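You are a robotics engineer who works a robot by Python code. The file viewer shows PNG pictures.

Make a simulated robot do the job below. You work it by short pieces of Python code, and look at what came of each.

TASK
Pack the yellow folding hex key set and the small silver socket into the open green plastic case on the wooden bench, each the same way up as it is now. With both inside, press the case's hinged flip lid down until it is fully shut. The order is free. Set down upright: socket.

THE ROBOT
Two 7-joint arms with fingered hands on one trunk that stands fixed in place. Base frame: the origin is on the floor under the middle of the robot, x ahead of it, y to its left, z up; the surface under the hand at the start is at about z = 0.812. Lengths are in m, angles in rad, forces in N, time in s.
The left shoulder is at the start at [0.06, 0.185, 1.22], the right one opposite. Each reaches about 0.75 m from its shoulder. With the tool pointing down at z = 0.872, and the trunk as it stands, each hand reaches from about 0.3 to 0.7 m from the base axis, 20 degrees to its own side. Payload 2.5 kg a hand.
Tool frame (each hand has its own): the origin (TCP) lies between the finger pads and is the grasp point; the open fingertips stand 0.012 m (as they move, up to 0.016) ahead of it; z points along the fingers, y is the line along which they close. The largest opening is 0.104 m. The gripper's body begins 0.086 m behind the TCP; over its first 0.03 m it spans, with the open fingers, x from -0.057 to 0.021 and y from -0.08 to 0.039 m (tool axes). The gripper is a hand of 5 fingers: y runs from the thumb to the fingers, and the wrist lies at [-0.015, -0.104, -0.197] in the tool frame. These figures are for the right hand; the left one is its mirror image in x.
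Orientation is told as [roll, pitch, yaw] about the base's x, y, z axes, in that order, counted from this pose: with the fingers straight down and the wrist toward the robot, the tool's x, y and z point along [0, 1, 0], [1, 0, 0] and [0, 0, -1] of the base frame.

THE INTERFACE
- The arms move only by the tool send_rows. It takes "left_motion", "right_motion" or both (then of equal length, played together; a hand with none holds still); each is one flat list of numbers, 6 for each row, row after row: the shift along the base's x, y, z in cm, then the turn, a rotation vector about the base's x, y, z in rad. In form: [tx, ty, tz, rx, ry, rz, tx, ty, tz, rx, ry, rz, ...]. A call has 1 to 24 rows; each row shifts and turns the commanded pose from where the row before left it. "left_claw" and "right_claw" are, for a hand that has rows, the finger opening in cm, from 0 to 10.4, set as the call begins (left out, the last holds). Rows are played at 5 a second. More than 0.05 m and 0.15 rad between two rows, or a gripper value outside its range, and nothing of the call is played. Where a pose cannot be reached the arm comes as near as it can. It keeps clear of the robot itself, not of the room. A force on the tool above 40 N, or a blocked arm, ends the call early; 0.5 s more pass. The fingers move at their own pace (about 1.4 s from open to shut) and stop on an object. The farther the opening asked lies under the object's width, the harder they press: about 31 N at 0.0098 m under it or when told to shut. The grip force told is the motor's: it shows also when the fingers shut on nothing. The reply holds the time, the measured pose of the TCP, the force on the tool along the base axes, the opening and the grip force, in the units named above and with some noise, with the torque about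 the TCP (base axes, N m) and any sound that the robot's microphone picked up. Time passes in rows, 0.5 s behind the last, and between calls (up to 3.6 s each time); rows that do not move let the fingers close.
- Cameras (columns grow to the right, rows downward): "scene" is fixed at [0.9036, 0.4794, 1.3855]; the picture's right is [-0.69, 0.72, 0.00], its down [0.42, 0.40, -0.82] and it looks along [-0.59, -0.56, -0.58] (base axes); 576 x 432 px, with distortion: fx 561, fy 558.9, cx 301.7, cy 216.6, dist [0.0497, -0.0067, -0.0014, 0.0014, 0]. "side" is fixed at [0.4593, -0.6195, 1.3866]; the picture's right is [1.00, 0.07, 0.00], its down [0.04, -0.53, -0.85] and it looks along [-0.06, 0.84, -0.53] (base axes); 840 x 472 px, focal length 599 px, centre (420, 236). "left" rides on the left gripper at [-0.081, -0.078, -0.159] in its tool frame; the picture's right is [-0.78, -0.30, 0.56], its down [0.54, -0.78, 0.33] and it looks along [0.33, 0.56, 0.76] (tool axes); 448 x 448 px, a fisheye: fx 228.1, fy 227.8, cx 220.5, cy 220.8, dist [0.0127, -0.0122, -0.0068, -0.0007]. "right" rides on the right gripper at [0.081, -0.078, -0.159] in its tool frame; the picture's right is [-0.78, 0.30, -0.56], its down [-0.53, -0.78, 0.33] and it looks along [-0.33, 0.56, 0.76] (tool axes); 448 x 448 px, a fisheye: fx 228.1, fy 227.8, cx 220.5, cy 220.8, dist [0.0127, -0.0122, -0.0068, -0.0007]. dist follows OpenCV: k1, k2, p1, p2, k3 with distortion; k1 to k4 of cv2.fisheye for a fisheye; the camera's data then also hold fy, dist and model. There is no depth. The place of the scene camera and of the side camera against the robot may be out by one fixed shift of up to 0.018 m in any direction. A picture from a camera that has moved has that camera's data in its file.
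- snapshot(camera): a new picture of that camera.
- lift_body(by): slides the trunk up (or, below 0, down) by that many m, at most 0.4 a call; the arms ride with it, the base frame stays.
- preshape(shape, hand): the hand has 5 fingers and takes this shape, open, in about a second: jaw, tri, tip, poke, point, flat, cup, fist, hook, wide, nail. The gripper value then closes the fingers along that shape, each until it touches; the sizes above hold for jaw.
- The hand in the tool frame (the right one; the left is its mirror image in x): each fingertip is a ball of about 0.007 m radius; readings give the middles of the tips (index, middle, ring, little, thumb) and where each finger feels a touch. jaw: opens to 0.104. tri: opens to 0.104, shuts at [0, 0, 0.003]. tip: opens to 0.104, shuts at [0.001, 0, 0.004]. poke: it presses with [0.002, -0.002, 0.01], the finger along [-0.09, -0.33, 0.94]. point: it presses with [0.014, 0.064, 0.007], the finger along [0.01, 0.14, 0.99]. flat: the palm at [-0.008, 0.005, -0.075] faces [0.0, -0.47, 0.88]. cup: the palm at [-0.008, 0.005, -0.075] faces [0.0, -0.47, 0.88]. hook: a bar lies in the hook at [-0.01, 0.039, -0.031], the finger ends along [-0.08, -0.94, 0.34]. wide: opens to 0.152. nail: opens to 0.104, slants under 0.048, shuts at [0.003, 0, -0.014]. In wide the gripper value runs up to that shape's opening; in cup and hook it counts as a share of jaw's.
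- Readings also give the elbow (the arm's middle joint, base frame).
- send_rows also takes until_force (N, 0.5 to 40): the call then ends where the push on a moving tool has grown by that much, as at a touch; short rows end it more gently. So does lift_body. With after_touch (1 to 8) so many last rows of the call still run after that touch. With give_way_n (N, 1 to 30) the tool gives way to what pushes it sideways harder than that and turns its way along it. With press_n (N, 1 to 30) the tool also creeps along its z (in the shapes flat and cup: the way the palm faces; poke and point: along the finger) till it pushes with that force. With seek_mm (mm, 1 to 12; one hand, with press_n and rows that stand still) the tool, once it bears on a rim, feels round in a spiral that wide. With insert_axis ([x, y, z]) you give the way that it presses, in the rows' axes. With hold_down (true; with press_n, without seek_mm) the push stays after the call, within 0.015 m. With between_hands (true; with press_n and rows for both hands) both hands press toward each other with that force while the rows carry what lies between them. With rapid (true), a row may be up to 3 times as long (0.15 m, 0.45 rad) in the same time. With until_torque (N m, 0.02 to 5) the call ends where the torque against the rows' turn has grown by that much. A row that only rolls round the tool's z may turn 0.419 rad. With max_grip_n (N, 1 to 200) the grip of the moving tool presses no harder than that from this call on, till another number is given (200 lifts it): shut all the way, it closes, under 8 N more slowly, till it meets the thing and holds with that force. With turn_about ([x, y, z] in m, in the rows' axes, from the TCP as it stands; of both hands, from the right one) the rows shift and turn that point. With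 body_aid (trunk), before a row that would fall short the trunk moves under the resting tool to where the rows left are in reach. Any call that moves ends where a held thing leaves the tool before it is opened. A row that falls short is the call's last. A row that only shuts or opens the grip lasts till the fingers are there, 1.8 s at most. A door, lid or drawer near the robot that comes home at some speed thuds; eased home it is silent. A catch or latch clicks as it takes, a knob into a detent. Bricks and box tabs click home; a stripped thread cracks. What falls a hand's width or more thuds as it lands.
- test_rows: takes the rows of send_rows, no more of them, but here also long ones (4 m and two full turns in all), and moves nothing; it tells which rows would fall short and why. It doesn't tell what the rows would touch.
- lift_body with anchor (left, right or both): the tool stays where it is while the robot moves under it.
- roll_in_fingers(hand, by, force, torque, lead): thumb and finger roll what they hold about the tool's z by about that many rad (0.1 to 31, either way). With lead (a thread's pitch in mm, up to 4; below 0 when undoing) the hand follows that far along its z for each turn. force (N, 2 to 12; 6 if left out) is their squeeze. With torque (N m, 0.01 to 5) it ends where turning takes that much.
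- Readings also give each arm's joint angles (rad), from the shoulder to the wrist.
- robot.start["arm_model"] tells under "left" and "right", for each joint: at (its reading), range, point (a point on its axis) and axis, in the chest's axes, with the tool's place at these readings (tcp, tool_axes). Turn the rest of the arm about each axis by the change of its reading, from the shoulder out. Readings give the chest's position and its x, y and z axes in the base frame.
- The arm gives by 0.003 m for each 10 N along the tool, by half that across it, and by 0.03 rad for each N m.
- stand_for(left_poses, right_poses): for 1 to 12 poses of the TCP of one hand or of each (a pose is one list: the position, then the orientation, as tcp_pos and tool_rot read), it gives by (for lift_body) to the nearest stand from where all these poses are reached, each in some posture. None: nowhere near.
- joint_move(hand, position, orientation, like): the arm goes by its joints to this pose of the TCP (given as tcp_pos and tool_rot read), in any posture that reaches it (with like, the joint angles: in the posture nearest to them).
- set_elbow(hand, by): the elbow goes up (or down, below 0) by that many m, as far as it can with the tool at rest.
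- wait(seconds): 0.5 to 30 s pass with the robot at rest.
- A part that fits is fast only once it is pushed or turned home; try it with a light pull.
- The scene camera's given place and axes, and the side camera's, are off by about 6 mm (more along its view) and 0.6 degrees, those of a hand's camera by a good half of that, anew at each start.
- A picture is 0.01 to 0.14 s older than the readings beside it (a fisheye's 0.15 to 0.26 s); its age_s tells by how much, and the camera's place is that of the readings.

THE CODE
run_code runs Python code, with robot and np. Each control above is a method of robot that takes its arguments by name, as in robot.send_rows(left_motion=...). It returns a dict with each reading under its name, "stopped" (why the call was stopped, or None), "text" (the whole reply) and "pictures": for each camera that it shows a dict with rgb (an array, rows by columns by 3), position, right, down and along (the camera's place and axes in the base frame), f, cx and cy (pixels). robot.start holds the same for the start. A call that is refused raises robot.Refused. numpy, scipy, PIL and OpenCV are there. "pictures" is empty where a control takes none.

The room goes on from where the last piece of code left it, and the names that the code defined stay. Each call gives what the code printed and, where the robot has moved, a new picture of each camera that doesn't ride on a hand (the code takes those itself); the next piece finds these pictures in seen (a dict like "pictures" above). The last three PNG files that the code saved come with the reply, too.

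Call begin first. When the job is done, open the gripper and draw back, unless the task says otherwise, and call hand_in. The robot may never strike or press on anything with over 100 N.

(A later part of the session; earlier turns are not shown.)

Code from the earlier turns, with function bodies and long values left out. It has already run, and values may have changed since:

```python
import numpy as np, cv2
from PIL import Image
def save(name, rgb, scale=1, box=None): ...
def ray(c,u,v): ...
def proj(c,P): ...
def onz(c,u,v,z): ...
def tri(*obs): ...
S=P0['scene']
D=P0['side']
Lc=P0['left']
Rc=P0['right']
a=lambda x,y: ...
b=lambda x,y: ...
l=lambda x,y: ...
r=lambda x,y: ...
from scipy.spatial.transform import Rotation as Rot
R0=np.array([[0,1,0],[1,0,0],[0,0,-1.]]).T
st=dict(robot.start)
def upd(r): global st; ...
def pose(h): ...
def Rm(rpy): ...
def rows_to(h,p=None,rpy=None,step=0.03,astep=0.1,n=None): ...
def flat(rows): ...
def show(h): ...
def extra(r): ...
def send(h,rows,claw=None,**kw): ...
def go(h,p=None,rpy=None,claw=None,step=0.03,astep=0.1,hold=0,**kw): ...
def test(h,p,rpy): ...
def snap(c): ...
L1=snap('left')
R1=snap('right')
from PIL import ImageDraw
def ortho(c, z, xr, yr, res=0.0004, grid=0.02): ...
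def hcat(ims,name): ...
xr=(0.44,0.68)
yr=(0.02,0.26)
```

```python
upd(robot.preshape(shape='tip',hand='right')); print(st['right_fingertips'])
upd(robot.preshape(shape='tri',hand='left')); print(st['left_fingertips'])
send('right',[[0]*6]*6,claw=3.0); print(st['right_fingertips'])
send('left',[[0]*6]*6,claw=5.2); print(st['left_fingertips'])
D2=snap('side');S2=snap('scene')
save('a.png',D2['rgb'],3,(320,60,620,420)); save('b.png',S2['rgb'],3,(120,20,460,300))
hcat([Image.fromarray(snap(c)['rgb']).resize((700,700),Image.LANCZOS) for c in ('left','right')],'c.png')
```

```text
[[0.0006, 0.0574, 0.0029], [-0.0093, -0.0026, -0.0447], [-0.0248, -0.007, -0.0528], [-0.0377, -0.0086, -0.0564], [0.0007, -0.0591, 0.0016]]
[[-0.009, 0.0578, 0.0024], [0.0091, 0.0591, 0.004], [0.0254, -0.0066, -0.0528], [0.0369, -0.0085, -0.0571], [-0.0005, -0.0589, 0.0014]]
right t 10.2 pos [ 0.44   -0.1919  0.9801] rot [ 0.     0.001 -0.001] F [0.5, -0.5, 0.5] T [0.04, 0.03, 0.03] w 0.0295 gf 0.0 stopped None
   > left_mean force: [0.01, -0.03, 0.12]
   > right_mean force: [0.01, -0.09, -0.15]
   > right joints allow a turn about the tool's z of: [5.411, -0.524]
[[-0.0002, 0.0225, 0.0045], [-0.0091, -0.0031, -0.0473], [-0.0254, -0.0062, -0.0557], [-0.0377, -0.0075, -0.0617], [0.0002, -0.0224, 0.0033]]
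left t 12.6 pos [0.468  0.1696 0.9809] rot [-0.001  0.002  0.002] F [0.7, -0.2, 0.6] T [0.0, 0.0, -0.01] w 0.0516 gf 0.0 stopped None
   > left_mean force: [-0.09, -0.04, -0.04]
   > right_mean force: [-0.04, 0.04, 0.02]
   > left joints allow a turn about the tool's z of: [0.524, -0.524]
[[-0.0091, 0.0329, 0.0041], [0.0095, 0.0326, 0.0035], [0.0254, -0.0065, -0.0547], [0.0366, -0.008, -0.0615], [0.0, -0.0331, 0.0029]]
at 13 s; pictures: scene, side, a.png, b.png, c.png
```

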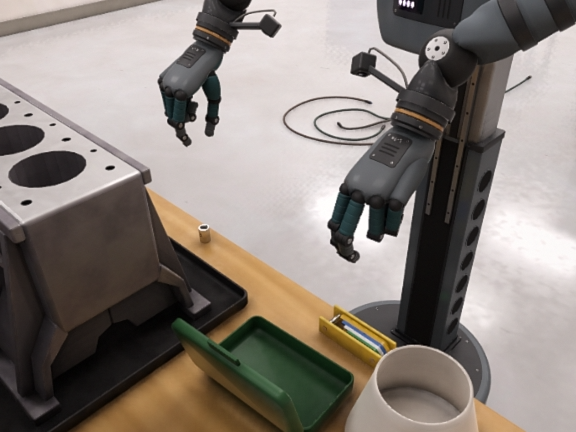

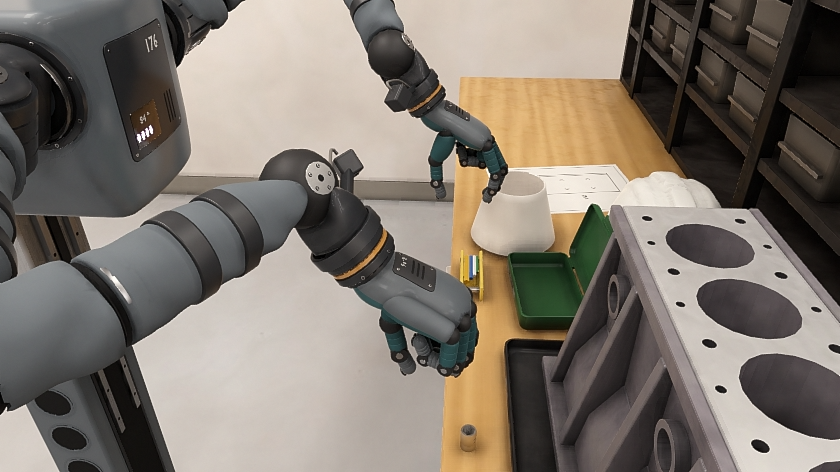

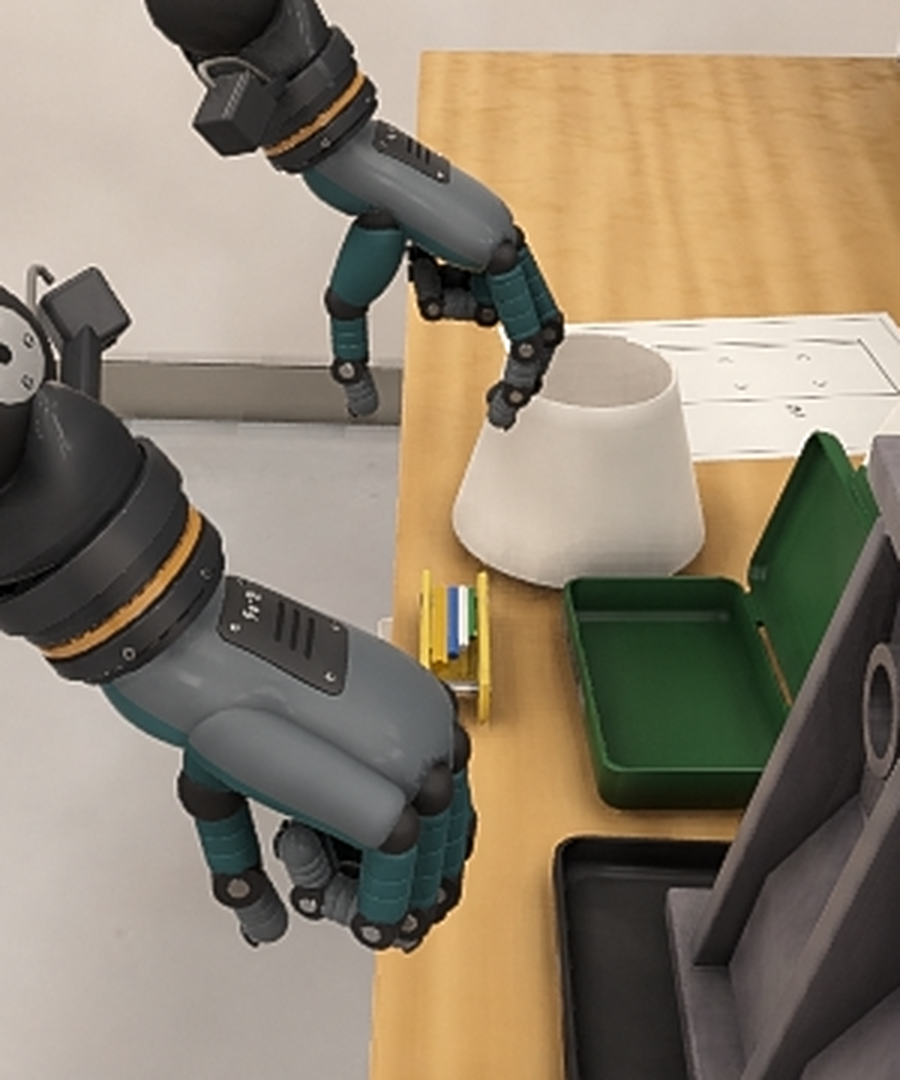

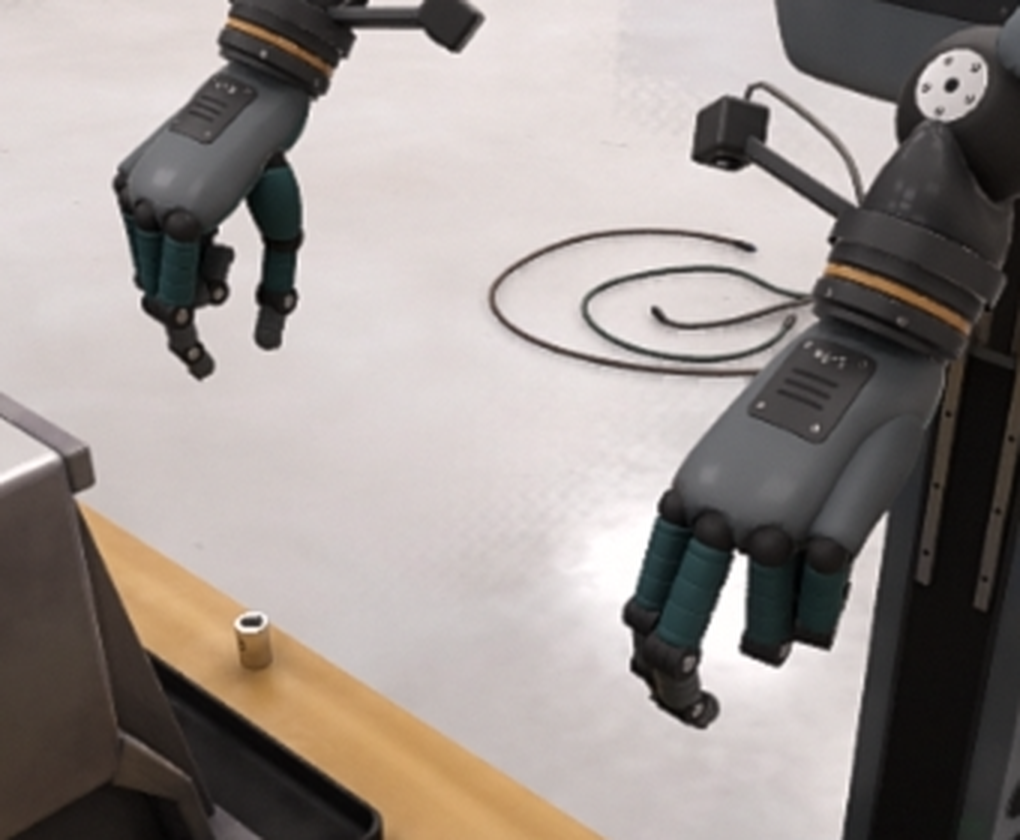

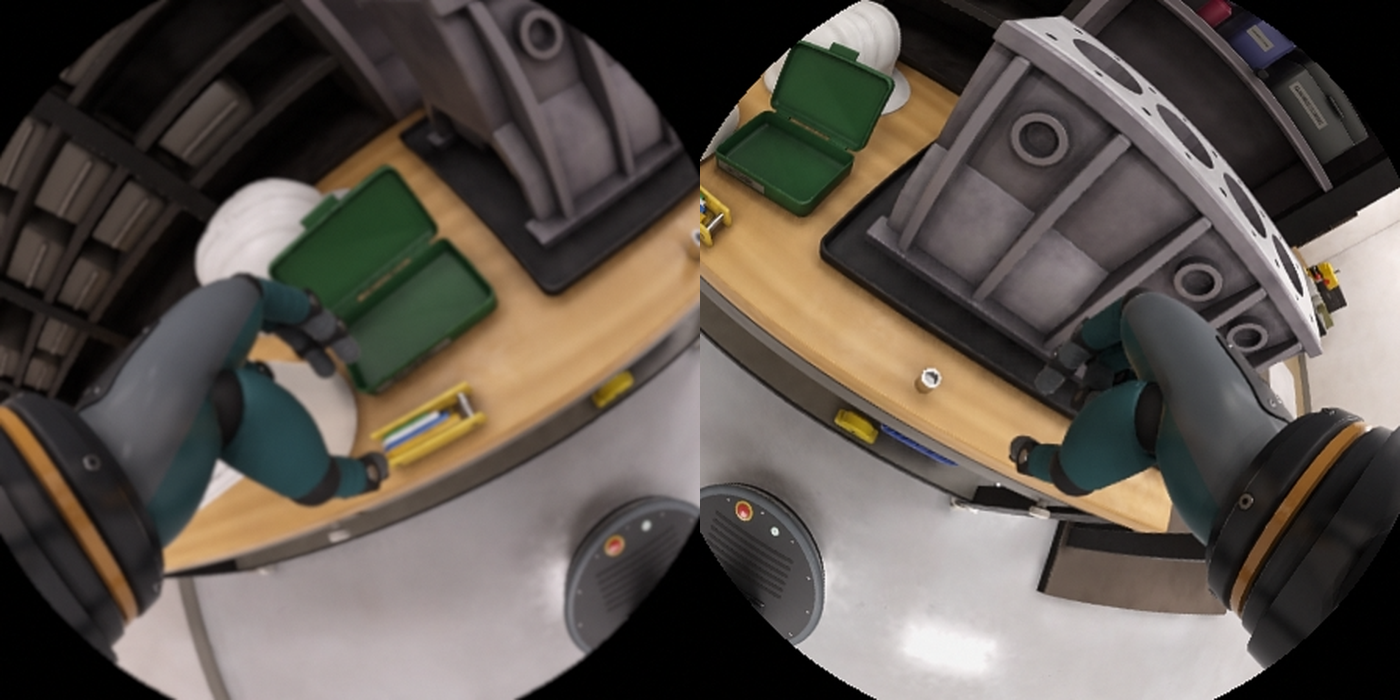

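```python
def path_rows(h,wps,step=0.045,astep=0.14):
    p0,r0=pose(h); rows=[]
    for p,rpy in wps:
        p=np.array(p,float);rpy=np.array(rpy,float)
        rv=(Rm(rpy)*Rm(r0).inv()).as_rotvec(); d=p-p0
        n=int(max(1,np.ceil(np.linalg.norm(d)/step),np.ceil(np.linalg.norm(rv)/astep)))
        rows+=[list(d*100/n)+list(rv/n)]*n; p0,r0=p,rpy
    return rows
def testp(h,wps):
    r=robot.test_rows(**{h+'_motion':flat(path_rows(h,wps))}); print(r['text']); return r
testp('left',[([0.484,0.177,0.9],[0,0,0]),([0.484,0.177,0.826],[0,0,0]),([0.484,0.177,0.89],[0,0,0]),([0.593,0.16,0.89],[0,0,0.066]),([0.593,0.16,0.828],[0,0,0.066])])
testp('right',[([0.48,-0.155,0.9],[0,0,0]),([0.48,-0.155,0.826],[0,0,0]),([0.48,-0.155,0.89],[0,0,0]),([0.48,0.085,0.89],[0,0,0]),([0.6,0.085,0.89],[0,0,0.066]),([0.6,0.085,0.828],[0,0,0.066])])
print(robot.stand_for(left_poses=[[0.484,0.177,0.826,0,0,0],[0.593,0.16,0.828,0,0,0.066]],right_poses=[[0.48,-0.155,0.826,0,0,0],[0.6,0.085,0.828,0,0,0.066]]))
```

```text
left hand would fall short: row 3, 4, 8, 9, 10, 11 (row 3: joint 1, 2 at its end (1 is at the shoulder); short by 0.039 m and 0.0 rad; another posture of the arm reaches the last pose; with body_aid the robot looks for a place from which the rows are in reach)
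left fingertips at the last pose, as now bent (base frame): [[0.627, 0.153, 0.825], [0.626, 0.171, 0.825], [0.585, 0.184, 0.883], [0.583, 0.196, 0.891], [0.559, 0.158, 0.825]]
right hand would fall short: row 17, 18 (row 17: the arm would meet the robot's body; short by 0.005 m and 0.0 rad; the last pose is in reach with the trunk moved by -0.05 m; with body_aid the robot looks for a place from which the rows are in reach)
right fingertips at the last pose, as now bent (base frame): [[0.622, 0.088, 0.825], [0.597, 0.077, 0.875], [0.594, 0.061, 0.883], [0.594, 0.049, 0.89], [0.578, 0.085, 0.825]]
{'stopped': None, 'text': 'by: None', 'by': None, 'pictures': {}}
at 13 s; pictures: scene, side
```

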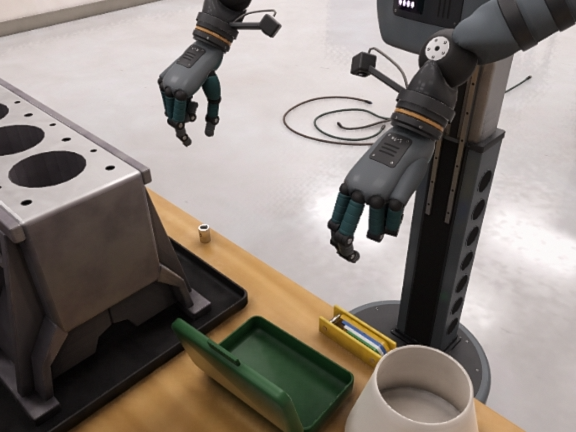

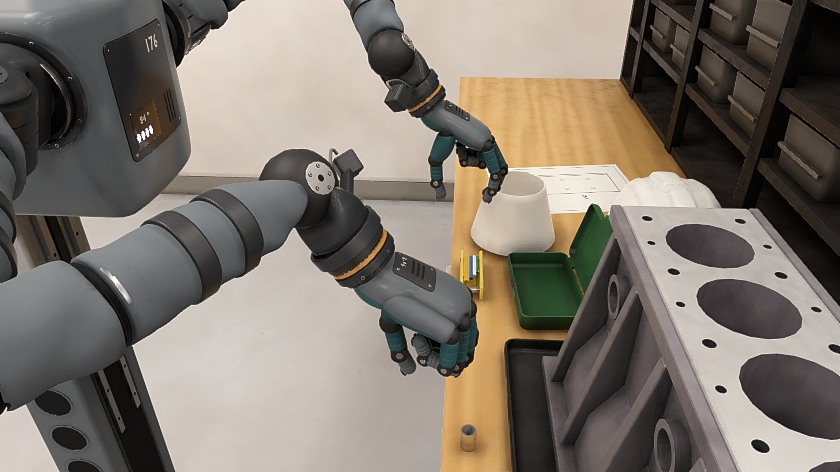

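```python
from scipy.optimize import least_squares
AM=robot.start['arm_model']
def fk(h,q,chest=None):
    m=AM[h]; Rr=np.eye(3); t=np.zeros(3); pts=[]
    for i in range(7):
        ax=np.array(m['axis'][i]);ax/=np.linalg.norm(ax); p=np.array(m['point'][i])
        pts.append(Rr@p+t)
        Ri=Rot.from_rotvec(ax*(q[i]-m['at'][i])).as_matrix()
        t=Rr@(p-Ri@p)+t; Rr=Rr@Ri
    C=np.array(st['chest axes']).T; c=np.array(st['chest position']) if chest is None else np.array(chest)
    return c+C@(Rr@np.array(m['tcp'])+t), C@Rr@np.array(m['tool_axes']).T, np.array([c+C@p for p in pts])
for h in ('left','right'):
    p,Rr,pts=fk(h,st[h+'_joint angles']); print(p,st[h+'_tcp_pos'],pts[3],st[h+'_elbow'])
def ik(h,p,rpy,q0,chest=None,w=0.01):
    Rt=Rm(rpy).as_matrix()@R0; rg=np.array(AM[h]['range'])
    def f(q):
        pp,Rr,_=fk(h,q,chest)
        return np.r_[(pp-p)*10,Rot.from_matrix(Rr@Rt.T).as_rotvec(),w*(q-q0)]
    s=least_squares(f,np.clip(q0,rg[:,0]+.02,rg[:,1]-.02),bounds=(rg[:,0]+.01,rg[:,1]-.01))
    return s.x,np.linalg.norm(s.fun[:6])
qr=np.array(st['right_joint angles'])
for sg in ([1,1,-1,1,-1,1,-1],[1,1,-1,1,-1,-1,-1],[1,1,1,1,1,1,1]):
    p,Rr,pts=fk('left',qr*sg); print(sg,p,Rr.round(2).tolist(),pts[3])
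rng=np.random.default_rng(0)
rg=np.array(AM['left']['range'])
for i in range(25):
    q0=rng.uniform(rg[:,0]*.7,rg[:,1]*.7)
    q,e=ik('left',np.array([0.484,0.177,0.826]),[0,0,0],q0,w=0.002)
    if e<0.003: print(q.round(2),fk('left',q)[2][3])
```

```text
[0.4669 0.1699 0.9836] [0.468, 0.1696, 0.9809] [0.2411 0.3552 1.3282] [0.2396, 0.3568, 1.3293]
[ 0.4372 -0.1915  0.982 ] [0.44, -0.1919, 0.9801] [ 0.1911 -0.4198  1.1778] [0.1897, -0.4189, 1.1792]
[1, 1, -1, 1, -1, 1, -1] [-0.195   0.5491  1.2094] [[-0.74, -0.43, -0.51], [-0.61, 0.74, 0.27], [0.27, 0.51, -0.82]] [0.1582 0.4351 1.1906]
[1, 1, -1, 1, -1, -1, -1] [-0.052   0.2257  1.4483] [[0.74, 0.63, -0.23], [-0.3, -0.0, -0.95], [-0.6, 0.78, 0.19]] [0.1582 0.4351 1.1906]
[1, 1, 1, 1, 1, 1, 1] [0.4372 0.19   0.9824] [[0.0, 1.0, 0.0], [1.0, -0.0, 0.0], [0.0, 0.0, -1.0]] [0.1912 0.4179 1.1787]
[ 0.34  0.54 -0.55  1.71 -2.85  1.17 -2.55] [0.1559 0.3143 1.0026]
[ 0.28 -0.39  0.42  1.71 -0.19 -1.22 -0.48] [0.1492 0.0888 0.9825]
[ 0.68  0.79 -1.11  1.71 -2.72  1.03 -2.14] [0.1956 0.3638 1.0689]
[ 1.15  0.84 -1.75  1.71 -2.66  0.88 -1.76] [0.2379 0.3718 1.1375]
[ 0.92  0.84 -1.44  1.71 -2.68  0.95 -1.94] [0.2177 0.3725 1.1049]
[ 0.28 -0.39  0.42  1.71 -0.19 -1.22 -0.48] [0.1492 0.0888 0.9825]
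[ 0.5   0.7  -0.84  1.71  0.37 -1.09  0.83] [0.177  0.3474 1.038 ]
[ 0.85  0.83 -1.35  1.71  0.45 -0.97  1.14] [0.2115 0.3711 1.0948]
[ 0.2  -0.09  0.11  1.71 -0.03 -1.26 -0.12] [0.1335 0.1633 0.9601]
[ 1.28  0.81 -1.93  1.71  0.49 -0.83  1.49] [0.2498 0.3676 1.1564]
[ 0.19 -0.01  0.04  1.71  0.01 -1.26 -0.04] [0.1323 0.1826 0.959 ]
[ 0.2   0.17 -0.13  1.71  0.1  -1.25  0.15] [0.1335 0.2264 0.9628]
[ 0.85  0.83 -1.35  1.71  0.45 -0.97  1.14] [0.2116 0.3711 1.0949]
at 13 s; pictures: none, as the robot has not moved
```

```python
go('left',[0.38,0.25,1.10],[0,0,0],hold=1)
q0=np.array(st['left_joint angles']);print(q0)
for like in ([1.3,1.2,-1.3,2.2,0.9,-1.3,1.2],[1.6,1.2,-1.6,2.2,0.9,-1.3,1.2]):
    q1,e=ik('left',np.array([0.38,0.25,1.10]),[0,0,0],np.array(like),w=0.003); print(q1,e)
    for s in np.linspace(0,1,7):
        p,Rr,pts=fk('left',q0+(q1-q0)*s); print('  ',p,pts[3],pts[6])
```

```text
left t 14.5 pos [0.3787 0.2499 1.1002] rot [ 0.002 -0.003 -0.003] F [-0.2, -0.3, -0.3] T [0.02, -0.02, -0.03] w 0.0517 gf 0.1 stopped None
   > left joints allow a turn about the tool's z of: [3.665, -2.094]
[-0.096  1.861  0.337  2.356  1.412 -1.121  0.974]
[ 1.4874  1.4413 -1.1198  2.336   1.3177 -1.4354  0.8914] 7.296925540817337e-06
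   [0.3764 0.2486 1.1011] [0.0869 0.4403 1.3015] [0.3043 0.2629 1.2541]
   [0.3723 0.2712 1.1023] [0.0696 0.4465 1.2834] [0.2977 0.283  1.2543]
   [0.3694 0.281  1.0999] [0.0624 0.4509 1.2624] [0.294  0.2943 1.2515]
   [0.3692 0.2799 1.0965] [0.0653 0.4532 1.2427] [0.2942 0.2966 1.2479]
   [0.3716 0.2714 1.0946] [0.0768 0.4536 1.2281] [0.2979 0.2912 1.2462]
   [0.3756 0.2599 1.0955] [0.0941 0.4521 1.2214] [0.3033 0.2798 1.2479]
   [0.38 0.25 1.1 ] [0.1134 0.4489 1.2244] [0.3087 0.2651 1.2534]
[ 1.7798  1.4524 -1.4286  2.336   1.3304 -1.3971  0.9012] 7.729702543711972e-06
   [0.3764 0.2486 1.1011] [0.0869 0.4403 1.3015] [0.3043 0.2629 1.2541]
   [0.3716 0.2733 1.1021] [0.0666 0.4466 1.2833] [0.2967 0.2854 1.254 ]
   [0.3685 0.2825 1.099 ] [0.0584 0.451  1.2614] [0.2927 0.2973 1.2502]
   [0.3687 0.2791 1.095 ] [0.0619 0.4534 1.2414] [0.2934 0.2989 1.2459]
   [0.3718 0.2684 1.0931] [0.0748 0.4537 1.2282] [0.2978 0.2917 1.2441]
   [0.376  0.2567 1.0946] [0.0925 0.4522 1.2252] [0.3037 0.2791 1.2466]
   [0.38 0.25 1.1 ] [0.11   0.4493 1.2336] [0.3087 0.2651 1.2534]
at 14 s; pictures: scene, side
```

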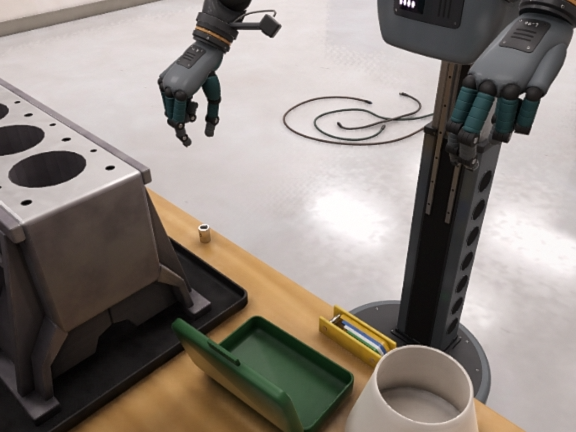

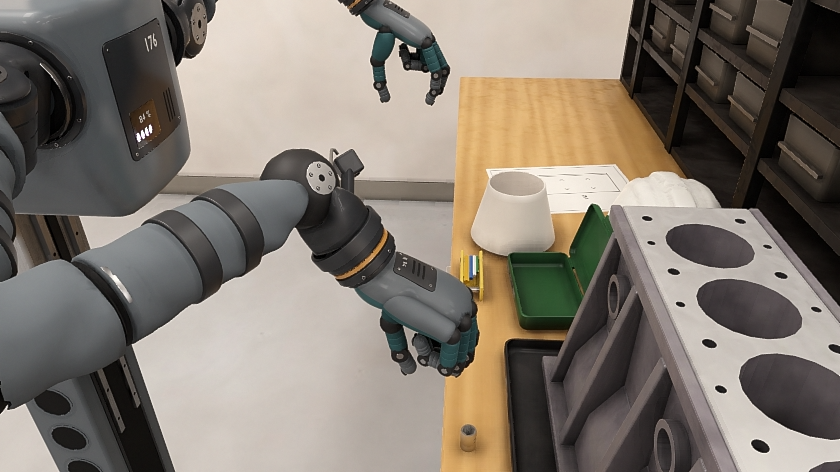

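```python
r=upd(robot.joint_move(hand='left',position=[0.38,0.25,1.10],orientation=[0,0,0],like=[1.49,1.44,-1.12,2.336,1.32,-1.435,0.89])); show('left'); extra(r); print(st['left_joint angles'],st['left_elbow'])
go('right',[0.42,-0.22,1.06],[0,0,0])
r=upd(robot.lift_body(by=-0.06)); show('left'); show('right'); extra(r); print(st['chest position'])
testp('left',[([0.484,0.177,0.95],[0,0,0]),([0.484,0.177,0.826],[0,0,0]),([0.484,0.177,0.89],[0,0,0]),([0.593,0.16,0.89],[0,0,0.066]),([0.593,0.16,0.828],[0,0,0.066])])
```

```text
left t 18.2 pos [0.3803 0.2505 1.1006] rot [ 0.002 -0.001 -0.003] F [-0.1, 0.6, -1.0] T [0.0, 0.03, 0.02] w 0.0517 gf 0.0 stopped None
[1.187, 1.429, -0.819, 2.358, 1.29, -1.466, 0.888] [0.1136, 0.4508, 1.2182]
right t 19.2 pos [ 0.4202 -0.2188  1.0611] rot [ 0.003 -0.004 -0.001] F [-0.5, -0.2, 0.1] T [0.01, 0.02, 0.0] w 0.0295 gf 0.1 stopped None
   > right joints allow a turn about the tool's z of: [5.411, -0.524]
left t 20.6 pos [0.3794 0.2511 1.0403] rot [ 0.002 -0.001 -0.003] F [0.1, 0.5, -0.1] T [0.03, -0.03, -0.05] w 0.0517 gf 0.0 stopped None
right t 20.6 pos [ 0.4192 -0.2197  1.0001] rot [ 0.003 -0.002 -0.001] F [-0.9, 0.1, 0.8] T [0.0, 0.01, 0.02] w 0.0295 gf 0.1 stopped None
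[0.0032, -0.0009, 1.1605]
every row is in reach
left fingertips at the last pose, as now bent (base frame): [[0.627, 0.152, 0.824], [0.626, 0.17, 0.824], [0.585, 0.183, 0.883], [0.583, 0.195, 0.89], [0.559, 0.157, 0.825]]
at 21 s; pictures: scene, side
```

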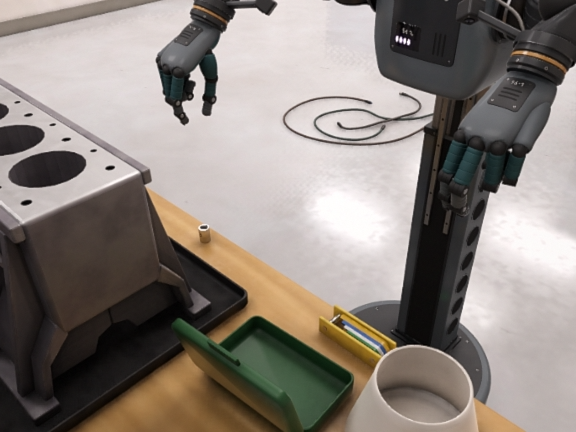

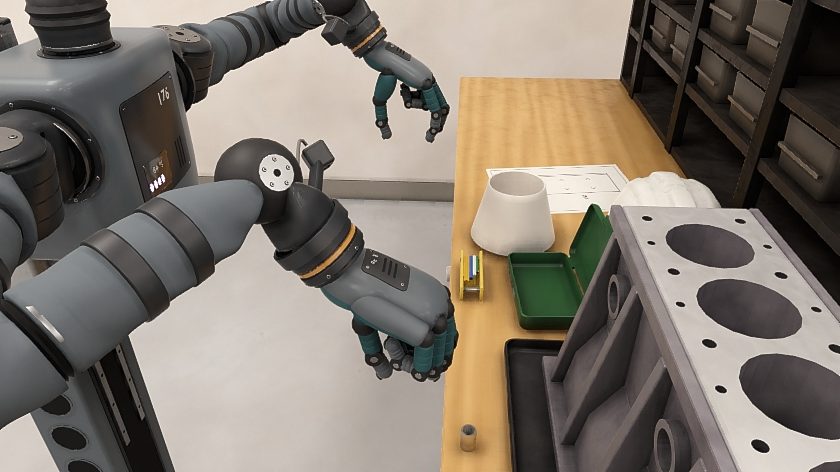

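```python
go('left',[0.484,0.177,0.95],[0,0,0])
go('left',[0.484,0.177,0.868],[0,0,0],step=0.02,hold=2,claw=5.6)
L2=snap('left')
save('l.png',L2['rgb'],2)
hcat([ortho(L2,z,(0.44,0.68),(0.02,0.26)) for z in (0.837,0.812)],'a.png')
print(st['left_fingertips'])
```

```text
left t 22.2 pos [0.4841 0.1741 0.9497] rot [-0.003  0.001  0.006] F [0.6, -0.2, -0.5] T [0.0, -0.01, 0.0] w 0.0517 gf 0.0 stopped None
   > left joints allow a turn about the tool's z of: [2.443, -2.618]
left t 23.6 pos [0.4847 0.179  0.8686] rot [-0.003  0.003 -0.004] F [-0.1, -0.7, 0.0] T [-0.02, -0.05, 0.02] w 0.0552 gf 0.0 stopped None
   > left_mean force: [0.06, 0.31, 0.12]
   > right_mean force: [0.17, 0.02, -0.18]
   > left joints allow a turn about the tool's z of: [2.443, -2.618]
[[-0.0083, 0.0351, 0.0046], [0.0085, 0.0357, 0.0047], [0.0254, -0.0065, -0.0547], [0.0366, -0.008, -0.0615], [-0.0006, -0.0362, 0.0032]]
at 24 s; pictures: scene, side, l.png, a.png
```

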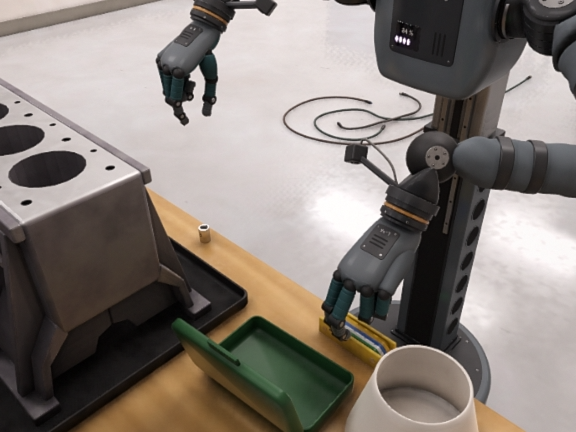

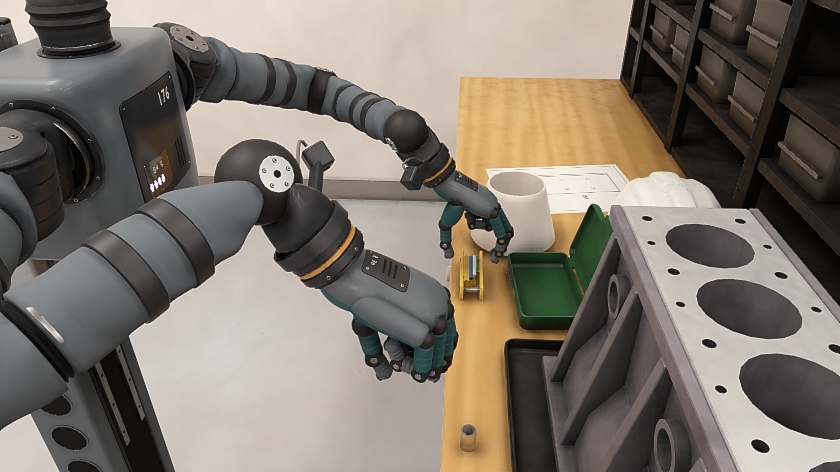

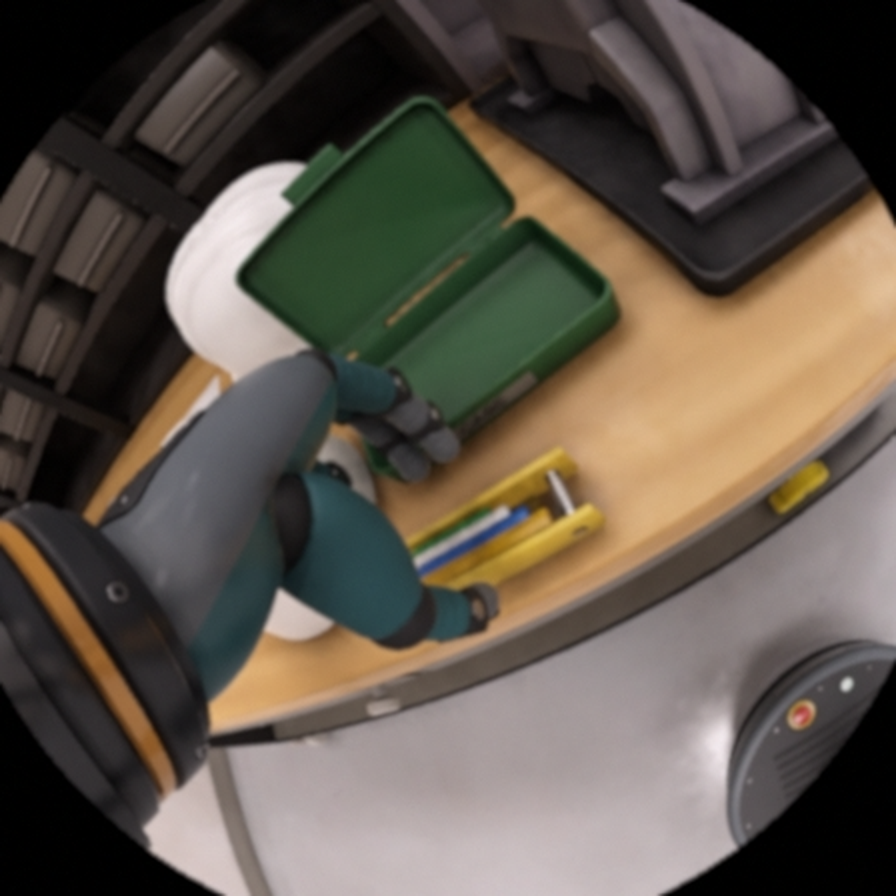

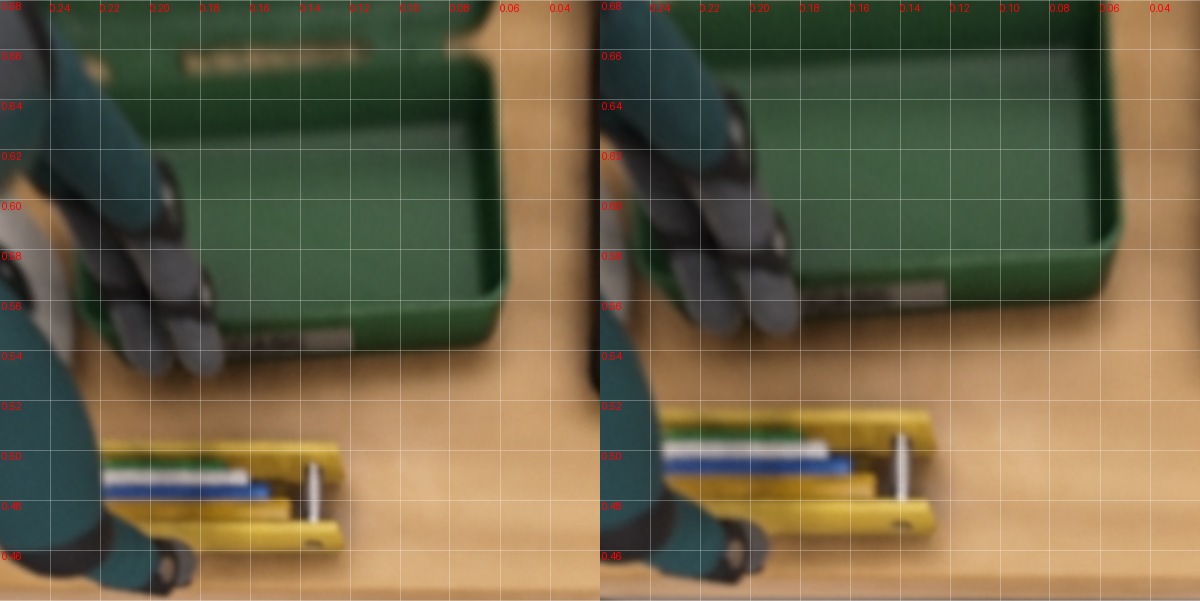

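```python
go('left',[0.4845,0.178,0.831],[0,0,0],step=0.008,until_force=4)
r=send('left',[[0]*6]*2)
L3=snap('left');D3=snap('side')
save('l.png',L3['rgb'],4,(150,150,350,350)); save('a.png',D3['rgb'],6,(410,200,560,330))
```

```text
left t 25.5 pos [0.4838 0.1771 0.8305] rot [ 0.004  0.    -0.004] F [0.0, 0.2, -1.0] T [-0.02, -0.02, 0.0] w 0.0552 gf 0.1 stopped None
   > left joints allow a turn about the tool's z of: [2.269, -2.443]
left t 26.0 pos [0.4839 0.1773 0.8308] rot [ 0.004 -0.002 -0.004] F [0.8, 0.3, 1.0] T [0.0, -0.01, 0.01] w 0.0552 gf 0.0 stopped None
   > left_mean force: [-0.01, 0.18, 0.03]
   > right_mean force: [0.04, 0.24, 0.02]
   > left joints allow a turn about the tool's z of: [2.269, -2.443]
at 26 s; pictures: scene, side, l.png, a.png
```

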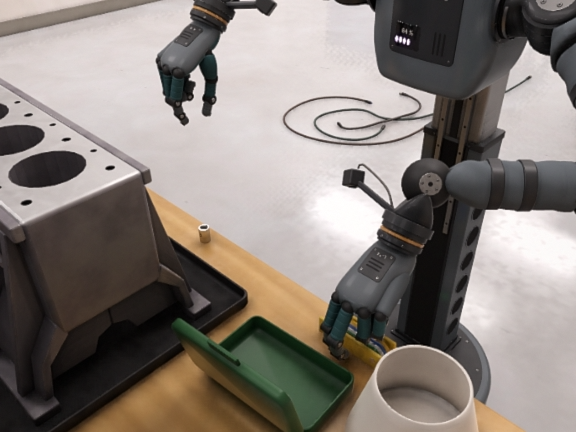

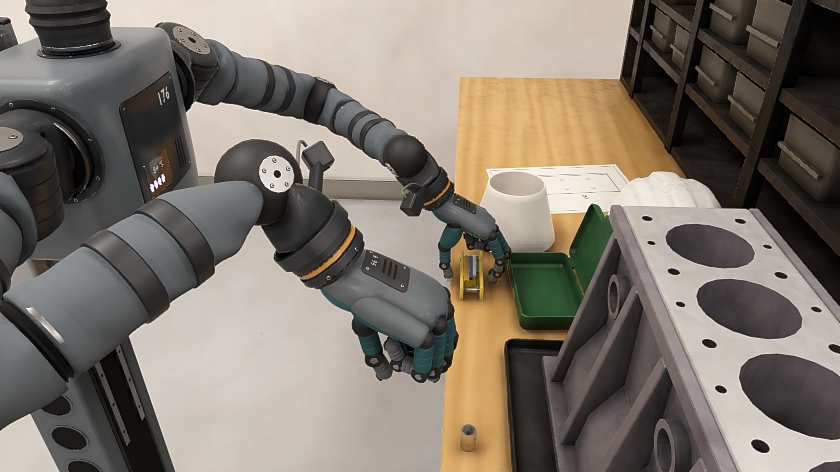

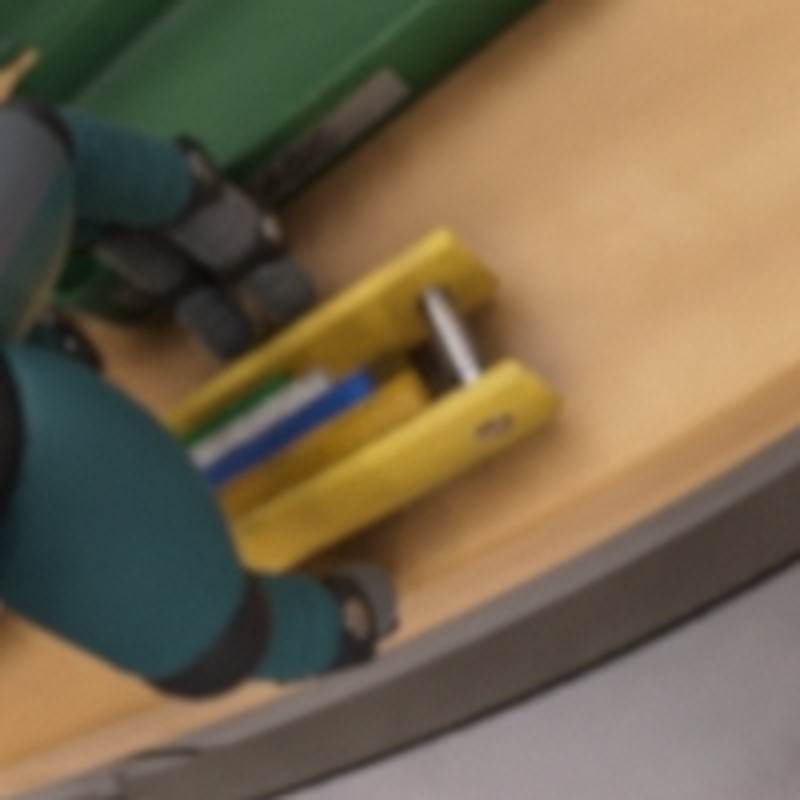

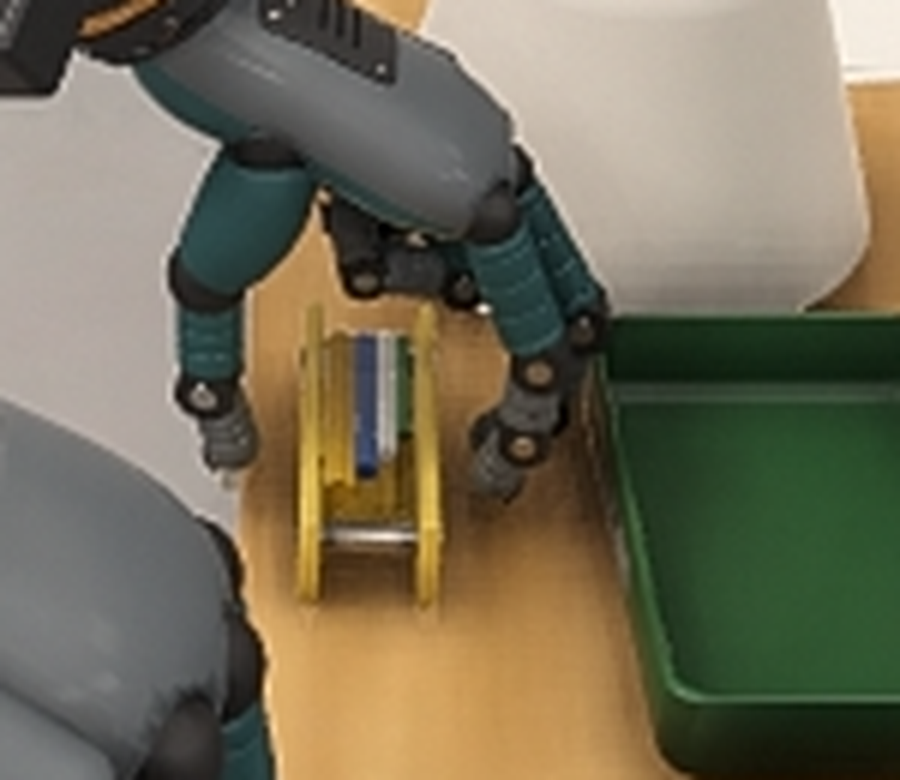

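```python
send('left',[[0.13,0,0,0,0,0],[0]*6])
r=send('left',[[0]*6]*7,claw=2.0,max_grip_n=16)
print(st['left_fingertips'])
r=send('left',[[0,0,0.4,0,0,0]]*4+[[0]*6]*3)
L4=snap('left');D4=snap('side')
save('l.png',L4['rgb'],4,(150,150,350,350)); save('a.png',D4['rgb'],6,(410,200,560,330))
```

```text
left t 26.5 pos [0.4856 0.1776 0.8295] rot [ 0.004 -0.002 -0.004] F [0.7, -0.3, 1.0] T [-0.04, -0.02, 0.0] w 0.0552 gf 0.0 stopped None
   > left joints allow a turn about the tool's z of: [2.269, -2.443]
left t 28.8 pos [0.4856 0.1774 0.8293] rot [ 0.002 -0.002 -0.004] F [-1.3, 0.0, -0.8] T [0.05, -0.01, 0.0] w 0.0316 gf 16.0 stopped None
   > left_mean force: [0.15, 0.25, 0.1]
   > left_touch: [[-0.0092, 0.0179, 0.0038], [0.0092, 0.0178, 0.0035], -, -, [0.0005, -0.0176, 0.003]]
   > right_mean force: [-0.23, 0.09, -0.11]
   > left joints allow a turn about the tool's z of: [2.269, -2.443]
[[-0.009, 0.023, 0.0046], [0.0084, 0.0213, 0.004], [0.0248, -0.0061, -0.0648], [0.0366, -0.0068, -0.07], [-0.0001, -0.0228, 0.0026]]
left t 30.3 pos [0.4848 0.1784 0.8462] rot [ 0.002 -0.002 -0.004] F [0.3, 0.3, -2.0] T [-0.01, 0.0, 0.0] w 0.0316 gf 15.2 stopped None
   > left_mean force: [-0.03, 0.06, -1.63]
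   > left_touch: [[-0.0086, 0.0177, 0.0042], [0.0094, 0.0182, 0.004], -, -, [-0.0006, -0.0177, 0.0025]]
   > right_mean force: [0.05, -0.04, 0.12]
   > left joints allow a turn about the tool's z of: [2.269, -2.618]
at 30 s; pictures: scene, side, l.png, a.png
```

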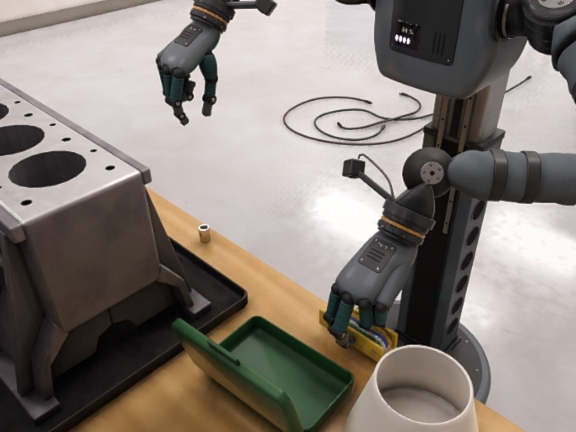

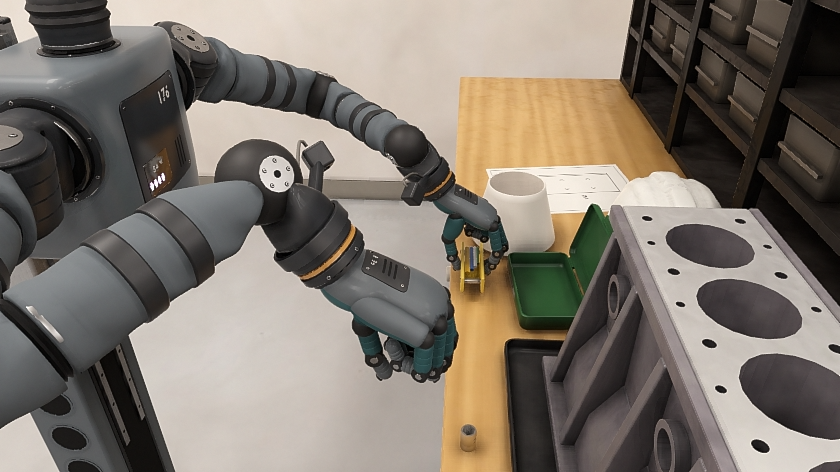

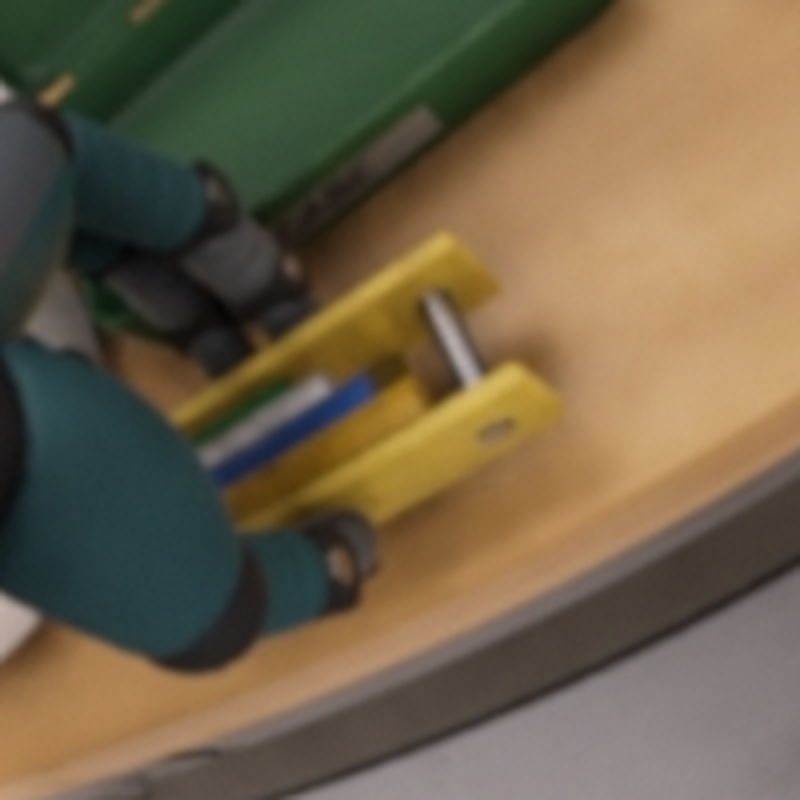

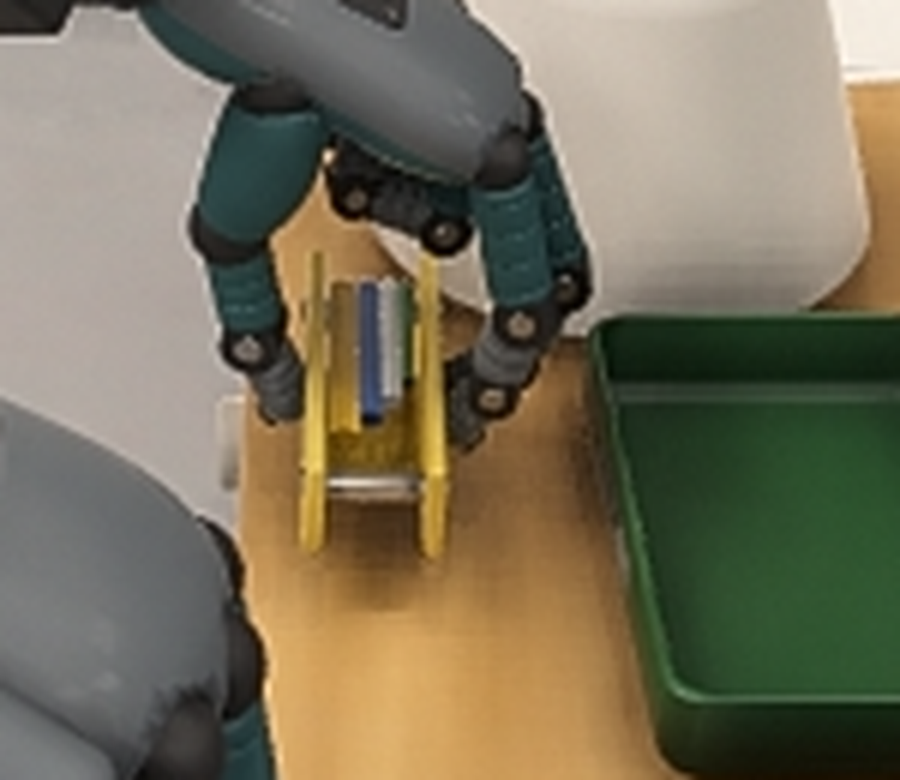

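```python
go('left',[0.485,0.164,0.88],[0,0,0.03],step=0.012,hold=2)
go('left',[0.593,0.162,0.876],[0,0,0.066],step=0.015,hold=2)
L5=snap('left');D5=snap('side');S5=snap('scene')
save('l.png',L5['rgb'],3,(100,100,400,400)); save('a.png',D5['rgb'],5,(460,170,640,350)); 
hcat([ortho(L5,0.840,(0.50,0.70),(0.02,0.26))],'b.png')
```

```text
left t 31.8 pos [0.4854 0.1638 0.8809] rot [0.004 0.002 0.035] F [1.0, 0.7, -2.1] T [0.02, -0.01, 0.01] w 0.0316 gf 16.2 stopped None
   > left_mean force: [0.09, -0.1, -1.59]
   > left_touch: [[-0.009, 0.018, 0.0037], [0.0086, 0.0185, 0.0041], -, -, [0.0002, -0.0185, 0.0033]]
   > right_mean force: [-0.19, -0.26, -0.08]
   > left joints allow a turn about the tool's z of: [2.618, -2.618]
left t 34.0 pos [0.5926 0.16   0.8759] rot [-0.003 -0.004  0.068] F [-0.5, 0.0, -2.6] T [-0.04, -0.03, 0.01] w 0.0318 gf 16.0 stopped None
   > left_mean force: [0.47, -0.48, -1.86]
   > left_touch: [[-0.0073, 0.0184, 0.0037], [0.0093, 0.0177, 0.0032], -, -, [0.0012, -0.018, 0.003]]
   > right_mean force: [-0.25, 0.71, 0.04]
   > left joints allow a turn about the tool's z of: [1.222, -1.222]
at 34 s; pictures: scene, side, l.png, a.png, b.png
```

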